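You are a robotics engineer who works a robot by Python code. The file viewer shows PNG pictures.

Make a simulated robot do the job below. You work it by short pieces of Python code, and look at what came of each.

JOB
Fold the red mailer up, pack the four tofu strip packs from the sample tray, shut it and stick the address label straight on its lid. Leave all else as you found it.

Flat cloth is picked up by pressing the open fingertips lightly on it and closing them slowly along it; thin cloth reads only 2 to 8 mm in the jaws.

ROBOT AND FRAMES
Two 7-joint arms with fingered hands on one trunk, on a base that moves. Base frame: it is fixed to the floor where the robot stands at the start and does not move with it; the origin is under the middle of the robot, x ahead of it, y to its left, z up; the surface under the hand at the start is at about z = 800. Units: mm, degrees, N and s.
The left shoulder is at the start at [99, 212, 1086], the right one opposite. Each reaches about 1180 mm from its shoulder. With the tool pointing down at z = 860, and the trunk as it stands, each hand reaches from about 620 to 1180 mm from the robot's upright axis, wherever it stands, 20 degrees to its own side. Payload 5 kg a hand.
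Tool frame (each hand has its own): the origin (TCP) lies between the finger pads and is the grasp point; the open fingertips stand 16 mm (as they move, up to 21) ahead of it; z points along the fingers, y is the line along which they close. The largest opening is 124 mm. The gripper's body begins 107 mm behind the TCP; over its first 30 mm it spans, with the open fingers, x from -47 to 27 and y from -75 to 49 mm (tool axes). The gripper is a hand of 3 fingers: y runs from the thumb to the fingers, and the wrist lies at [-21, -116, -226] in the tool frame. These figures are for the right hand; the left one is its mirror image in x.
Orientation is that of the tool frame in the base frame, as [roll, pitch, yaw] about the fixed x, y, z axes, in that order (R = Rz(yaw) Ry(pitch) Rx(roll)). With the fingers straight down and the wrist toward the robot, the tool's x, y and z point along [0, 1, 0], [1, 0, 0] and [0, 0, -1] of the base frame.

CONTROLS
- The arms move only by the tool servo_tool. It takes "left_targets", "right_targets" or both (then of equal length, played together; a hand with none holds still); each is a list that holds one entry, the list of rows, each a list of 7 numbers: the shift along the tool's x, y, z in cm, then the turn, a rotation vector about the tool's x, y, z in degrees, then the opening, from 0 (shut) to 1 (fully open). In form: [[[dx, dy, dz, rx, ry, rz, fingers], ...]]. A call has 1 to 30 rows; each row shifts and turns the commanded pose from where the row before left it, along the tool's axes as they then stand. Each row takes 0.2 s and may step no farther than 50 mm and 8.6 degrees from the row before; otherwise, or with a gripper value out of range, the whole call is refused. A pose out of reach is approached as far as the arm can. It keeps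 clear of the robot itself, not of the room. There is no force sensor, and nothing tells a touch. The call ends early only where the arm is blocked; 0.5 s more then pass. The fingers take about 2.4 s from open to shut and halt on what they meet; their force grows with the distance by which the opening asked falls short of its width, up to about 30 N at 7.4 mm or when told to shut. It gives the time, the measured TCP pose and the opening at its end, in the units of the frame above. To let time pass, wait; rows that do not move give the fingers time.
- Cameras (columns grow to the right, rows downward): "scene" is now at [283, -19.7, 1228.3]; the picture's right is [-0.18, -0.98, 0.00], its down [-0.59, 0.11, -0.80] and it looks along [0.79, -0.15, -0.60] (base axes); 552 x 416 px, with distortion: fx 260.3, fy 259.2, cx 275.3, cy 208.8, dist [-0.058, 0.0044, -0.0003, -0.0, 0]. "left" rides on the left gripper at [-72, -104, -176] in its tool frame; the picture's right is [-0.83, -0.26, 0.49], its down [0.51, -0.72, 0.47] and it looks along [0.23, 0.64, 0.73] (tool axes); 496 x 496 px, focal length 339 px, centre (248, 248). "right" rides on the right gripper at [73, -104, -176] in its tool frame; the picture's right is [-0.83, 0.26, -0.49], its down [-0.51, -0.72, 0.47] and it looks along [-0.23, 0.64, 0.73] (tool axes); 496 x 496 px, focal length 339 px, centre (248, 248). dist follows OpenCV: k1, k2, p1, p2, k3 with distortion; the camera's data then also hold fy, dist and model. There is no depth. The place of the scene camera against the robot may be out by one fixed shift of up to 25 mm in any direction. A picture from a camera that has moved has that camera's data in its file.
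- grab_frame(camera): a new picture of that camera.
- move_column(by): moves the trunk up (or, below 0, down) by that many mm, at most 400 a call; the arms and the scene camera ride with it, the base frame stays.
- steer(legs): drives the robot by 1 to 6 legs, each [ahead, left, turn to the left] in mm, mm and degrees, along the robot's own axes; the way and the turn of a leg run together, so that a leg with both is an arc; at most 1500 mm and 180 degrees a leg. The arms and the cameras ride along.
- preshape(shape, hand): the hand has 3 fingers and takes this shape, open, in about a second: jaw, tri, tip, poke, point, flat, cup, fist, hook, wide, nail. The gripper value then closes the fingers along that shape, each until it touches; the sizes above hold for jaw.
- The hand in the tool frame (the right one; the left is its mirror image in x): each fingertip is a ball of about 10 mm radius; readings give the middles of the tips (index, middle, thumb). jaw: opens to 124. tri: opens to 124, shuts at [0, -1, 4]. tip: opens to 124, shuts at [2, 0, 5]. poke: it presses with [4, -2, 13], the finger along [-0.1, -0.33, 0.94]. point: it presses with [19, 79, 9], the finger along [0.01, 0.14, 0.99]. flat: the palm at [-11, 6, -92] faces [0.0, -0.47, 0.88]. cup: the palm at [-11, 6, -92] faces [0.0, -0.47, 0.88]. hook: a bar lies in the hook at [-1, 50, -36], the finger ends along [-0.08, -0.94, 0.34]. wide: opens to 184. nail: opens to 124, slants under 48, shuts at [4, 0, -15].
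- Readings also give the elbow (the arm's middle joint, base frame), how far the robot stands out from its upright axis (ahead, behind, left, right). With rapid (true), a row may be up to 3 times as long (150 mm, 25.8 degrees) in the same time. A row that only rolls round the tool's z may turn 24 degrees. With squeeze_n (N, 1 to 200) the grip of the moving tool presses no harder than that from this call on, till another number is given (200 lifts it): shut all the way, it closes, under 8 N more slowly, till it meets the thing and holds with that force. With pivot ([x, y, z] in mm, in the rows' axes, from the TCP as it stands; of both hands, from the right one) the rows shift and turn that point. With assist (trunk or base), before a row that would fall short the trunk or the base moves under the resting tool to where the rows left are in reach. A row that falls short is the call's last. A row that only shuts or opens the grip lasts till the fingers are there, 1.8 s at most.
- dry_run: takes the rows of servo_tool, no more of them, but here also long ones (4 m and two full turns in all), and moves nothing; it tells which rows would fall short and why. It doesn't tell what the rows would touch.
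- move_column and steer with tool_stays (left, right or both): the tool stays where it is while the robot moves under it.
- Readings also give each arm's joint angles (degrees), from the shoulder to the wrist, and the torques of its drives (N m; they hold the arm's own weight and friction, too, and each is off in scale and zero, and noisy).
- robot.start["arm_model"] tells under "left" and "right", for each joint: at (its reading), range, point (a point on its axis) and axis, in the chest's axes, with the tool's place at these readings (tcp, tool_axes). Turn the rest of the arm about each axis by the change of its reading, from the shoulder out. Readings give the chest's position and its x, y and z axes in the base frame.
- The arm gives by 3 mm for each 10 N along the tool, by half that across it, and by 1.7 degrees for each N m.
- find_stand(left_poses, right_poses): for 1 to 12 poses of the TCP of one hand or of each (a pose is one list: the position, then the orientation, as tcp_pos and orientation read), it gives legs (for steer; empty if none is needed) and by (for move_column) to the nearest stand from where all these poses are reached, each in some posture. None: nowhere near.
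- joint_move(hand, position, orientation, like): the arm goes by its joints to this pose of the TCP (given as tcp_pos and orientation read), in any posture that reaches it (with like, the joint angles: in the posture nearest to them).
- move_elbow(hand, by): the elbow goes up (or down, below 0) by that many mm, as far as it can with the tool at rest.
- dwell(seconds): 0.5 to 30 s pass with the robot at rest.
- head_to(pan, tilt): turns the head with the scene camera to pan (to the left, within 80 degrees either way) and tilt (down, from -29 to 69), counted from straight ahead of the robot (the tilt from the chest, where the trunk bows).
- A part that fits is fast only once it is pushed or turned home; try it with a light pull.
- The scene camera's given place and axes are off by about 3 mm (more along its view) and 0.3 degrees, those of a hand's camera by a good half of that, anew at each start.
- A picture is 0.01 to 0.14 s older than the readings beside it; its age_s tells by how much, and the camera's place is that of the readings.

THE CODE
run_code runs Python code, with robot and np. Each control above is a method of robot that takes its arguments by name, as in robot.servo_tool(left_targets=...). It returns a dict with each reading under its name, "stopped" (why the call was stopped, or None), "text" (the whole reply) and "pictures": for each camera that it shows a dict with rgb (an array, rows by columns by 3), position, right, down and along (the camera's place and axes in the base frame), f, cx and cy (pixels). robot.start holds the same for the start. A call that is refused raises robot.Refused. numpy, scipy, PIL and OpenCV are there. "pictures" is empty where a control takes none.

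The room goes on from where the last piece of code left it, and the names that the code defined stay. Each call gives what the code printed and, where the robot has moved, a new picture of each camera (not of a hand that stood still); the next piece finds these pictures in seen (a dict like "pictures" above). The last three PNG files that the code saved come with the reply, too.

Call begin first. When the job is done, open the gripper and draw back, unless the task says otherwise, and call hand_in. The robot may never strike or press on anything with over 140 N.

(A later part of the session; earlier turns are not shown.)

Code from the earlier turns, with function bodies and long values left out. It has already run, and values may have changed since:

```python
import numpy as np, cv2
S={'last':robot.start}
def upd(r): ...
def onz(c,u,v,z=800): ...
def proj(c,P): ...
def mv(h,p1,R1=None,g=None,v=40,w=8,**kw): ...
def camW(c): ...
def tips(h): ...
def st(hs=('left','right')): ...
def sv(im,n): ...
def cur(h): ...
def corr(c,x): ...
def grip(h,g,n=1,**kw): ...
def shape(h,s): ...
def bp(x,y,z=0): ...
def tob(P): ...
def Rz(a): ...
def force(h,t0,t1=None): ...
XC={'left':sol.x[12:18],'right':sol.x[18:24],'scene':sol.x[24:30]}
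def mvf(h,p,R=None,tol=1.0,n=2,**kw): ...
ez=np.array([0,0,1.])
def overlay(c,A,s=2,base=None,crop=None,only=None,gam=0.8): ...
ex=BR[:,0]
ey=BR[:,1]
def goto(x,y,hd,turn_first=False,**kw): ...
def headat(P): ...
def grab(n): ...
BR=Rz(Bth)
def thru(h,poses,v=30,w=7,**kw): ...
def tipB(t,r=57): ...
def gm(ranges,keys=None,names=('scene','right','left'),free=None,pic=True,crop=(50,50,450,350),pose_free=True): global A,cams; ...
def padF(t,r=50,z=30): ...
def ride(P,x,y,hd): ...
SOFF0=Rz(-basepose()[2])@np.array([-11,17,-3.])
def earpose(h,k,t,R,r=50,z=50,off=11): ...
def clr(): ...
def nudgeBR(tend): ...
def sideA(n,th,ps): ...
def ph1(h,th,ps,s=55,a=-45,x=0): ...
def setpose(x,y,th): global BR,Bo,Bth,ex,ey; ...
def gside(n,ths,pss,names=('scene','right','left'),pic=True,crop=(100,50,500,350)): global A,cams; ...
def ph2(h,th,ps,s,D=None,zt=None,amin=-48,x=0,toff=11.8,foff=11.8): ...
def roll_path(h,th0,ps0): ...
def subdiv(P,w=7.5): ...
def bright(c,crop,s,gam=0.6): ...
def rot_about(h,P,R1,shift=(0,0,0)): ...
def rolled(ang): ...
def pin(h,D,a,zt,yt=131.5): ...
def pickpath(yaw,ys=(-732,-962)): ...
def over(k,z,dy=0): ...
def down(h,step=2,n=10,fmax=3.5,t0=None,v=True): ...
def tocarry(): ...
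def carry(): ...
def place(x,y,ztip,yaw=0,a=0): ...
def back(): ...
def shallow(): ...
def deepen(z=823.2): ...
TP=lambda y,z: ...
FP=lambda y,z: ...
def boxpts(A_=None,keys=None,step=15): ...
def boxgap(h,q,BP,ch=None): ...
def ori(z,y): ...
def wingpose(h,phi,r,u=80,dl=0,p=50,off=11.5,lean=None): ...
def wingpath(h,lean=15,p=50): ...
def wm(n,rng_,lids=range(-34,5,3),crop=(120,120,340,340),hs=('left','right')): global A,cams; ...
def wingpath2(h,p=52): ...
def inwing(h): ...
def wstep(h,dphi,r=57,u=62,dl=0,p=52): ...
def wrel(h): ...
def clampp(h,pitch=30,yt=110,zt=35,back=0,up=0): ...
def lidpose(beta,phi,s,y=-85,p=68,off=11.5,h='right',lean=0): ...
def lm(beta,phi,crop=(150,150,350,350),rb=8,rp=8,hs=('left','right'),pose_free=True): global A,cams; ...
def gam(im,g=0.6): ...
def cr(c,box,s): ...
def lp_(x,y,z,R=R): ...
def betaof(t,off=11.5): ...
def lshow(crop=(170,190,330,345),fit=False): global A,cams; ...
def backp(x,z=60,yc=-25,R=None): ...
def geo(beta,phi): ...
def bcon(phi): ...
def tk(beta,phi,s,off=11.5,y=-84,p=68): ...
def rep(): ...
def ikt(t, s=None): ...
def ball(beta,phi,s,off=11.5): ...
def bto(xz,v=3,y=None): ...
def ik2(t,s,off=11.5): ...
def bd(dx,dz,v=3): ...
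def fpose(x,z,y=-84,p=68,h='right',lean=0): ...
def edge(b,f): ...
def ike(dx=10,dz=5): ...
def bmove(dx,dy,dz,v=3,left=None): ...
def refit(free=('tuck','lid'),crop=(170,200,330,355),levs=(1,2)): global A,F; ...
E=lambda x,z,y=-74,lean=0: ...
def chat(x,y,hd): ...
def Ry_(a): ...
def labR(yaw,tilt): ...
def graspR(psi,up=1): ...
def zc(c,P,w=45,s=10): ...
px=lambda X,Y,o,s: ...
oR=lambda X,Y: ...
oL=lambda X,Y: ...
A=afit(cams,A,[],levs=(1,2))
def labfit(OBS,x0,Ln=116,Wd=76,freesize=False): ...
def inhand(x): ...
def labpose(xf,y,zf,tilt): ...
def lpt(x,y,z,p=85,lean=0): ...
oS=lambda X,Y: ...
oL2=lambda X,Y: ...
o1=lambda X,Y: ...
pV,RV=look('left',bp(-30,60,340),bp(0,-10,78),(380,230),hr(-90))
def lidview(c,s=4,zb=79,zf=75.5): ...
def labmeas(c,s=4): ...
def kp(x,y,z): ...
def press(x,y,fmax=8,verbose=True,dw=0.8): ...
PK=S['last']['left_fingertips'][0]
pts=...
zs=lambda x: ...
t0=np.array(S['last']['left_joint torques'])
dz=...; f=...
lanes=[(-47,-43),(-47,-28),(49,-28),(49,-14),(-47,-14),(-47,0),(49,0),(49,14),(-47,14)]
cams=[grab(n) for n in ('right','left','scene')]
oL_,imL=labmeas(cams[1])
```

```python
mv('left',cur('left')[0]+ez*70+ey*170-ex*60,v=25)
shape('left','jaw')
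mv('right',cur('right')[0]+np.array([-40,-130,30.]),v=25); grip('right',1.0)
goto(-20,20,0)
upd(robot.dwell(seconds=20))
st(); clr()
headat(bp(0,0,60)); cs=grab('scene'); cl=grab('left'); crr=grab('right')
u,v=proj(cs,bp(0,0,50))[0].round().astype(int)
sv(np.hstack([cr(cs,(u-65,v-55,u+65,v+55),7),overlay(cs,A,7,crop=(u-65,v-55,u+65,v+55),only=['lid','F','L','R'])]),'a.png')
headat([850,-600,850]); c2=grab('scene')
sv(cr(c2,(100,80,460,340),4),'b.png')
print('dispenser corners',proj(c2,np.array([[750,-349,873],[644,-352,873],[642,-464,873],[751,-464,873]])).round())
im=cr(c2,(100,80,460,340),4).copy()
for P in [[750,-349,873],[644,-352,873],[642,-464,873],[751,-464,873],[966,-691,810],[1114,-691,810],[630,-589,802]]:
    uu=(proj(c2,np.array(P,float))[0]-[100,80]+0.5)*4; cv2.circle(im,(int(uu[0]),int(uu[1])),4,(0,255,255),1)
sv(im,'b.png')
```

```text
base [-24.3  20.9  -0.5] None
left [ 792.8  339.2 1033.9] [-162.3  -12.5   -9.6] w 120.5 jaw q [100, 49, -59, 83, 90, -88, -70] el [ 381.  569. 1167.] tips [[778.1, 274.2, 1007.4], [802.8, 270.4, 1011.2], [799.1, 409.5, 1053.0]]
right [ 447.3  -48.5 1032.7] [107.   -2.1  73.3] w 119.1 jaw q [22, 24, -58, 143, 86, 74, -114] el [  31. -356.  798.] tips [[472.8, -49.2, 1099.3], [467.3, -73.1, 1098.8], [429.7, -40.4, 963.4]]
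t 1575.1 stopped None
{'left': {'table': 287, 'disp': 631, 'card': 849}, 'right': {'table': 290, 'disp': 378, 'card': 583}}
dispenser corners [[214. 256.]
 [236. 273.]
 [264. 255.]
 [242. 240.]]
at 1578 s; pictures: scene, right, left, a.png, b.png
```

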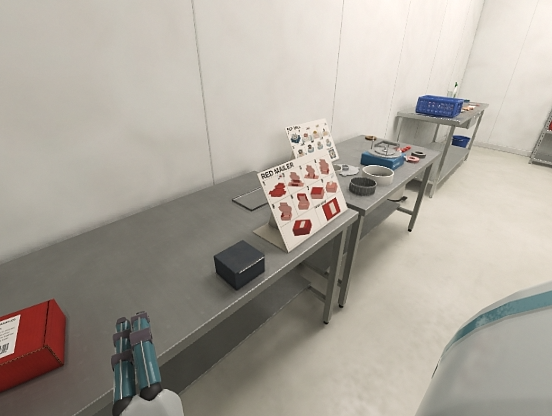

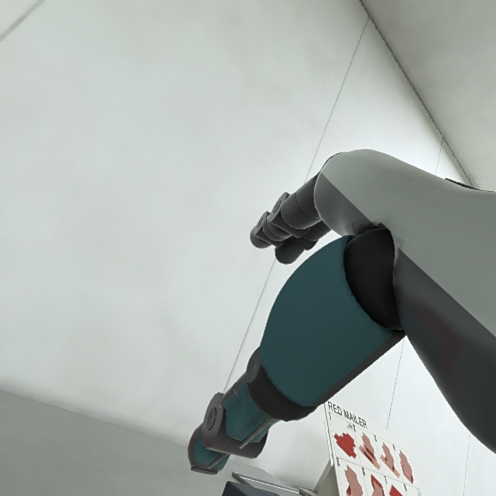

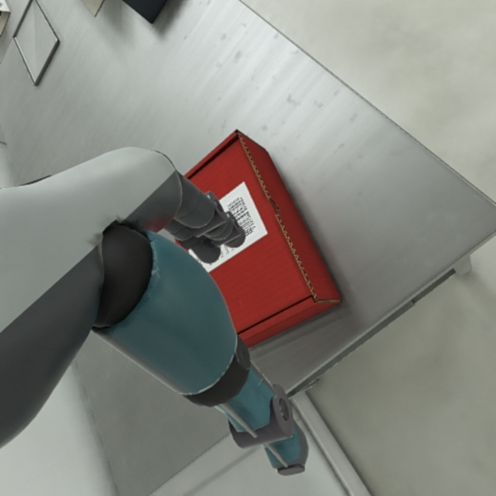

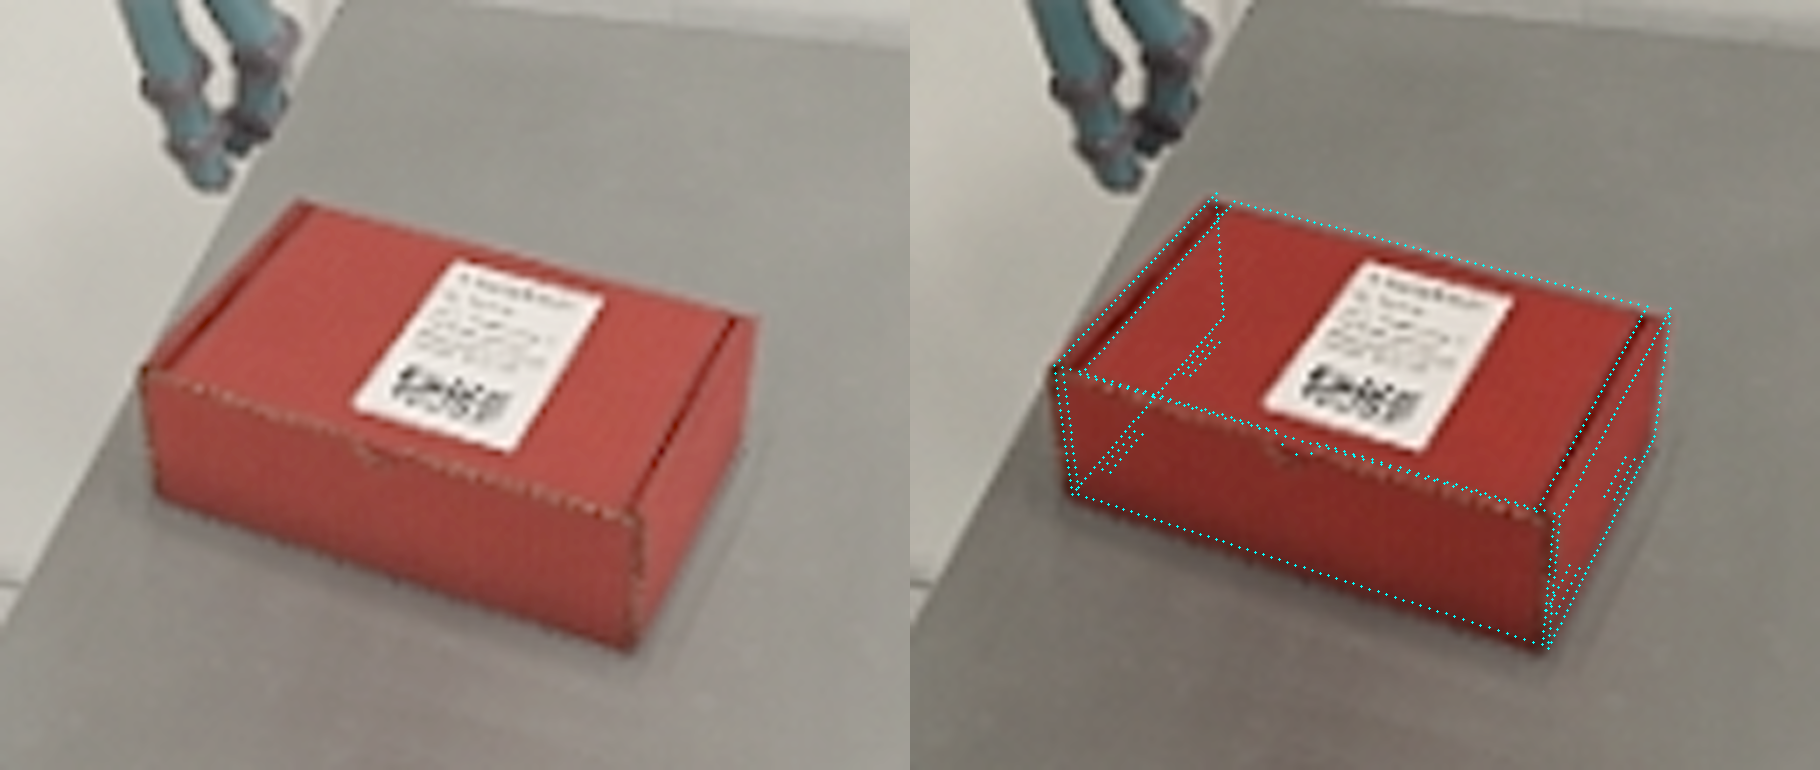

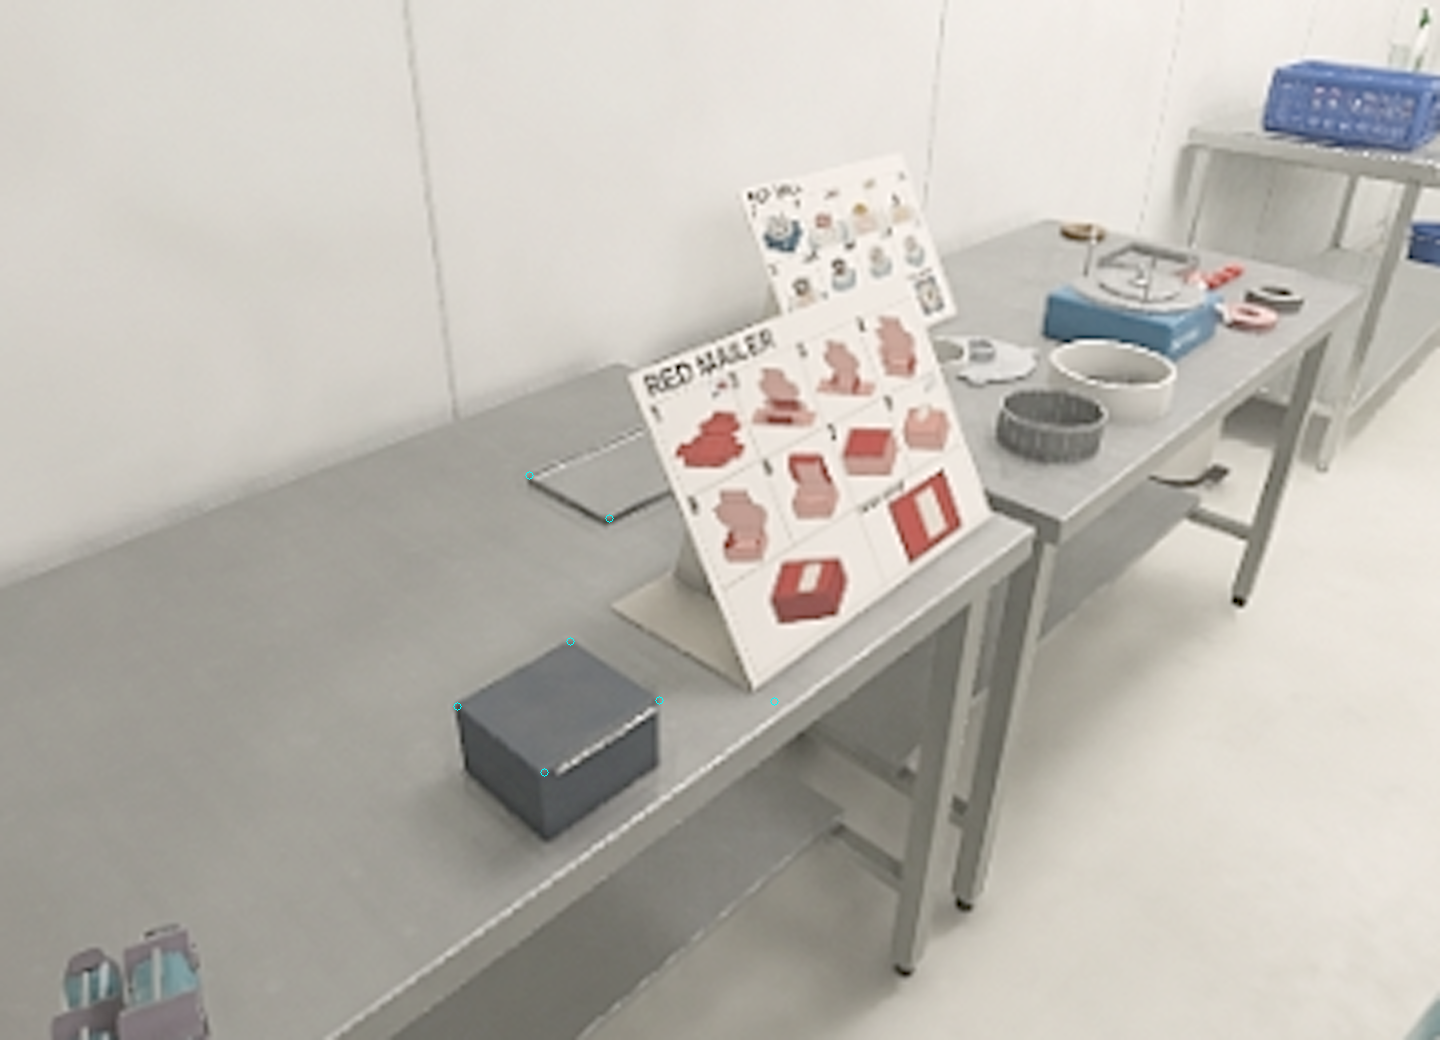

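```python
Pn=onz(c2,*px(752,688,(100,80),4),802); Pb=onz(c2,*px(612,607,(100,80),4),802); print(Pn.round(),Pb.round())
c0_=robot.start['pictures'].get('scene') if 'pictures' in robot.start else None
print(None if c0_ is None else list(c0_.keys()))
c0w=camW(c0_)
x_=XC['scene'].copy(); x_[:3]=Rz(13.8)@SOFF0; c0w=corr(c0w,x_)
uv=proj(c0w,np.array([Pn,Pb,[750,-349,873],[644,-352,873],[966,-691,810],[1114,-691,810]])); print(uv.round())
im=gam(cv2.resize(c0w['rgb'],None,fx=3,fy=3,interpolation=cv2.INTER_CUBIC)).copy()
for u,v in (uv+0.5)*3: cv2.circle(im,(int(u),int(v)),5,(0,255,255),1)
sv(im,'a.png')
```

```text
[ 656. -589.  802.] [ 841. -585.  802.]
['position', 'right', 'down', 'along', 'f', 'cx', 'cy', 'fy', 'dist', 'model', 'age_s', 'rgb']
[[443. 261.]
 [411. 210.]
 [331. 206.]
 [339. 238.]
 [431. 184.]
 [413. 163.]]
at 1578 s; pictures: a.png
```

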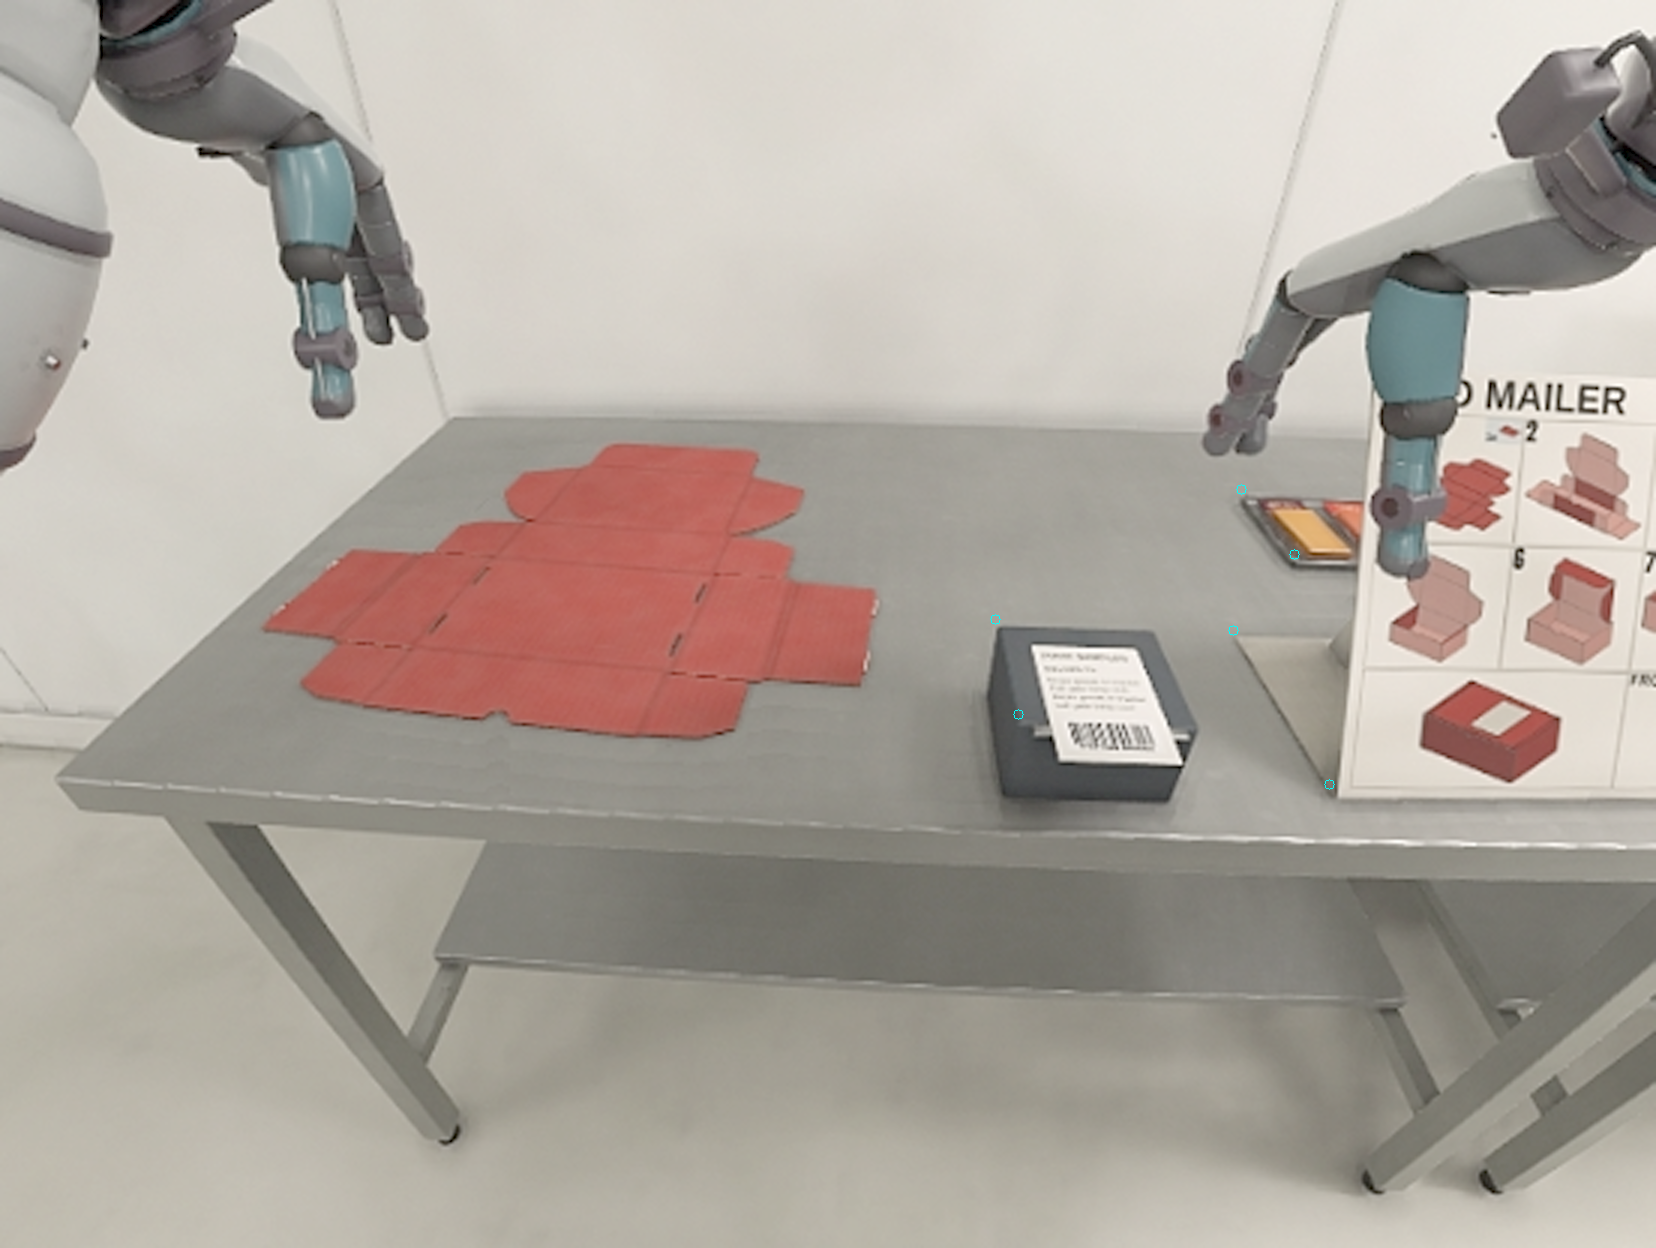

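Request:
hand_in()

```text
Handed in.
```

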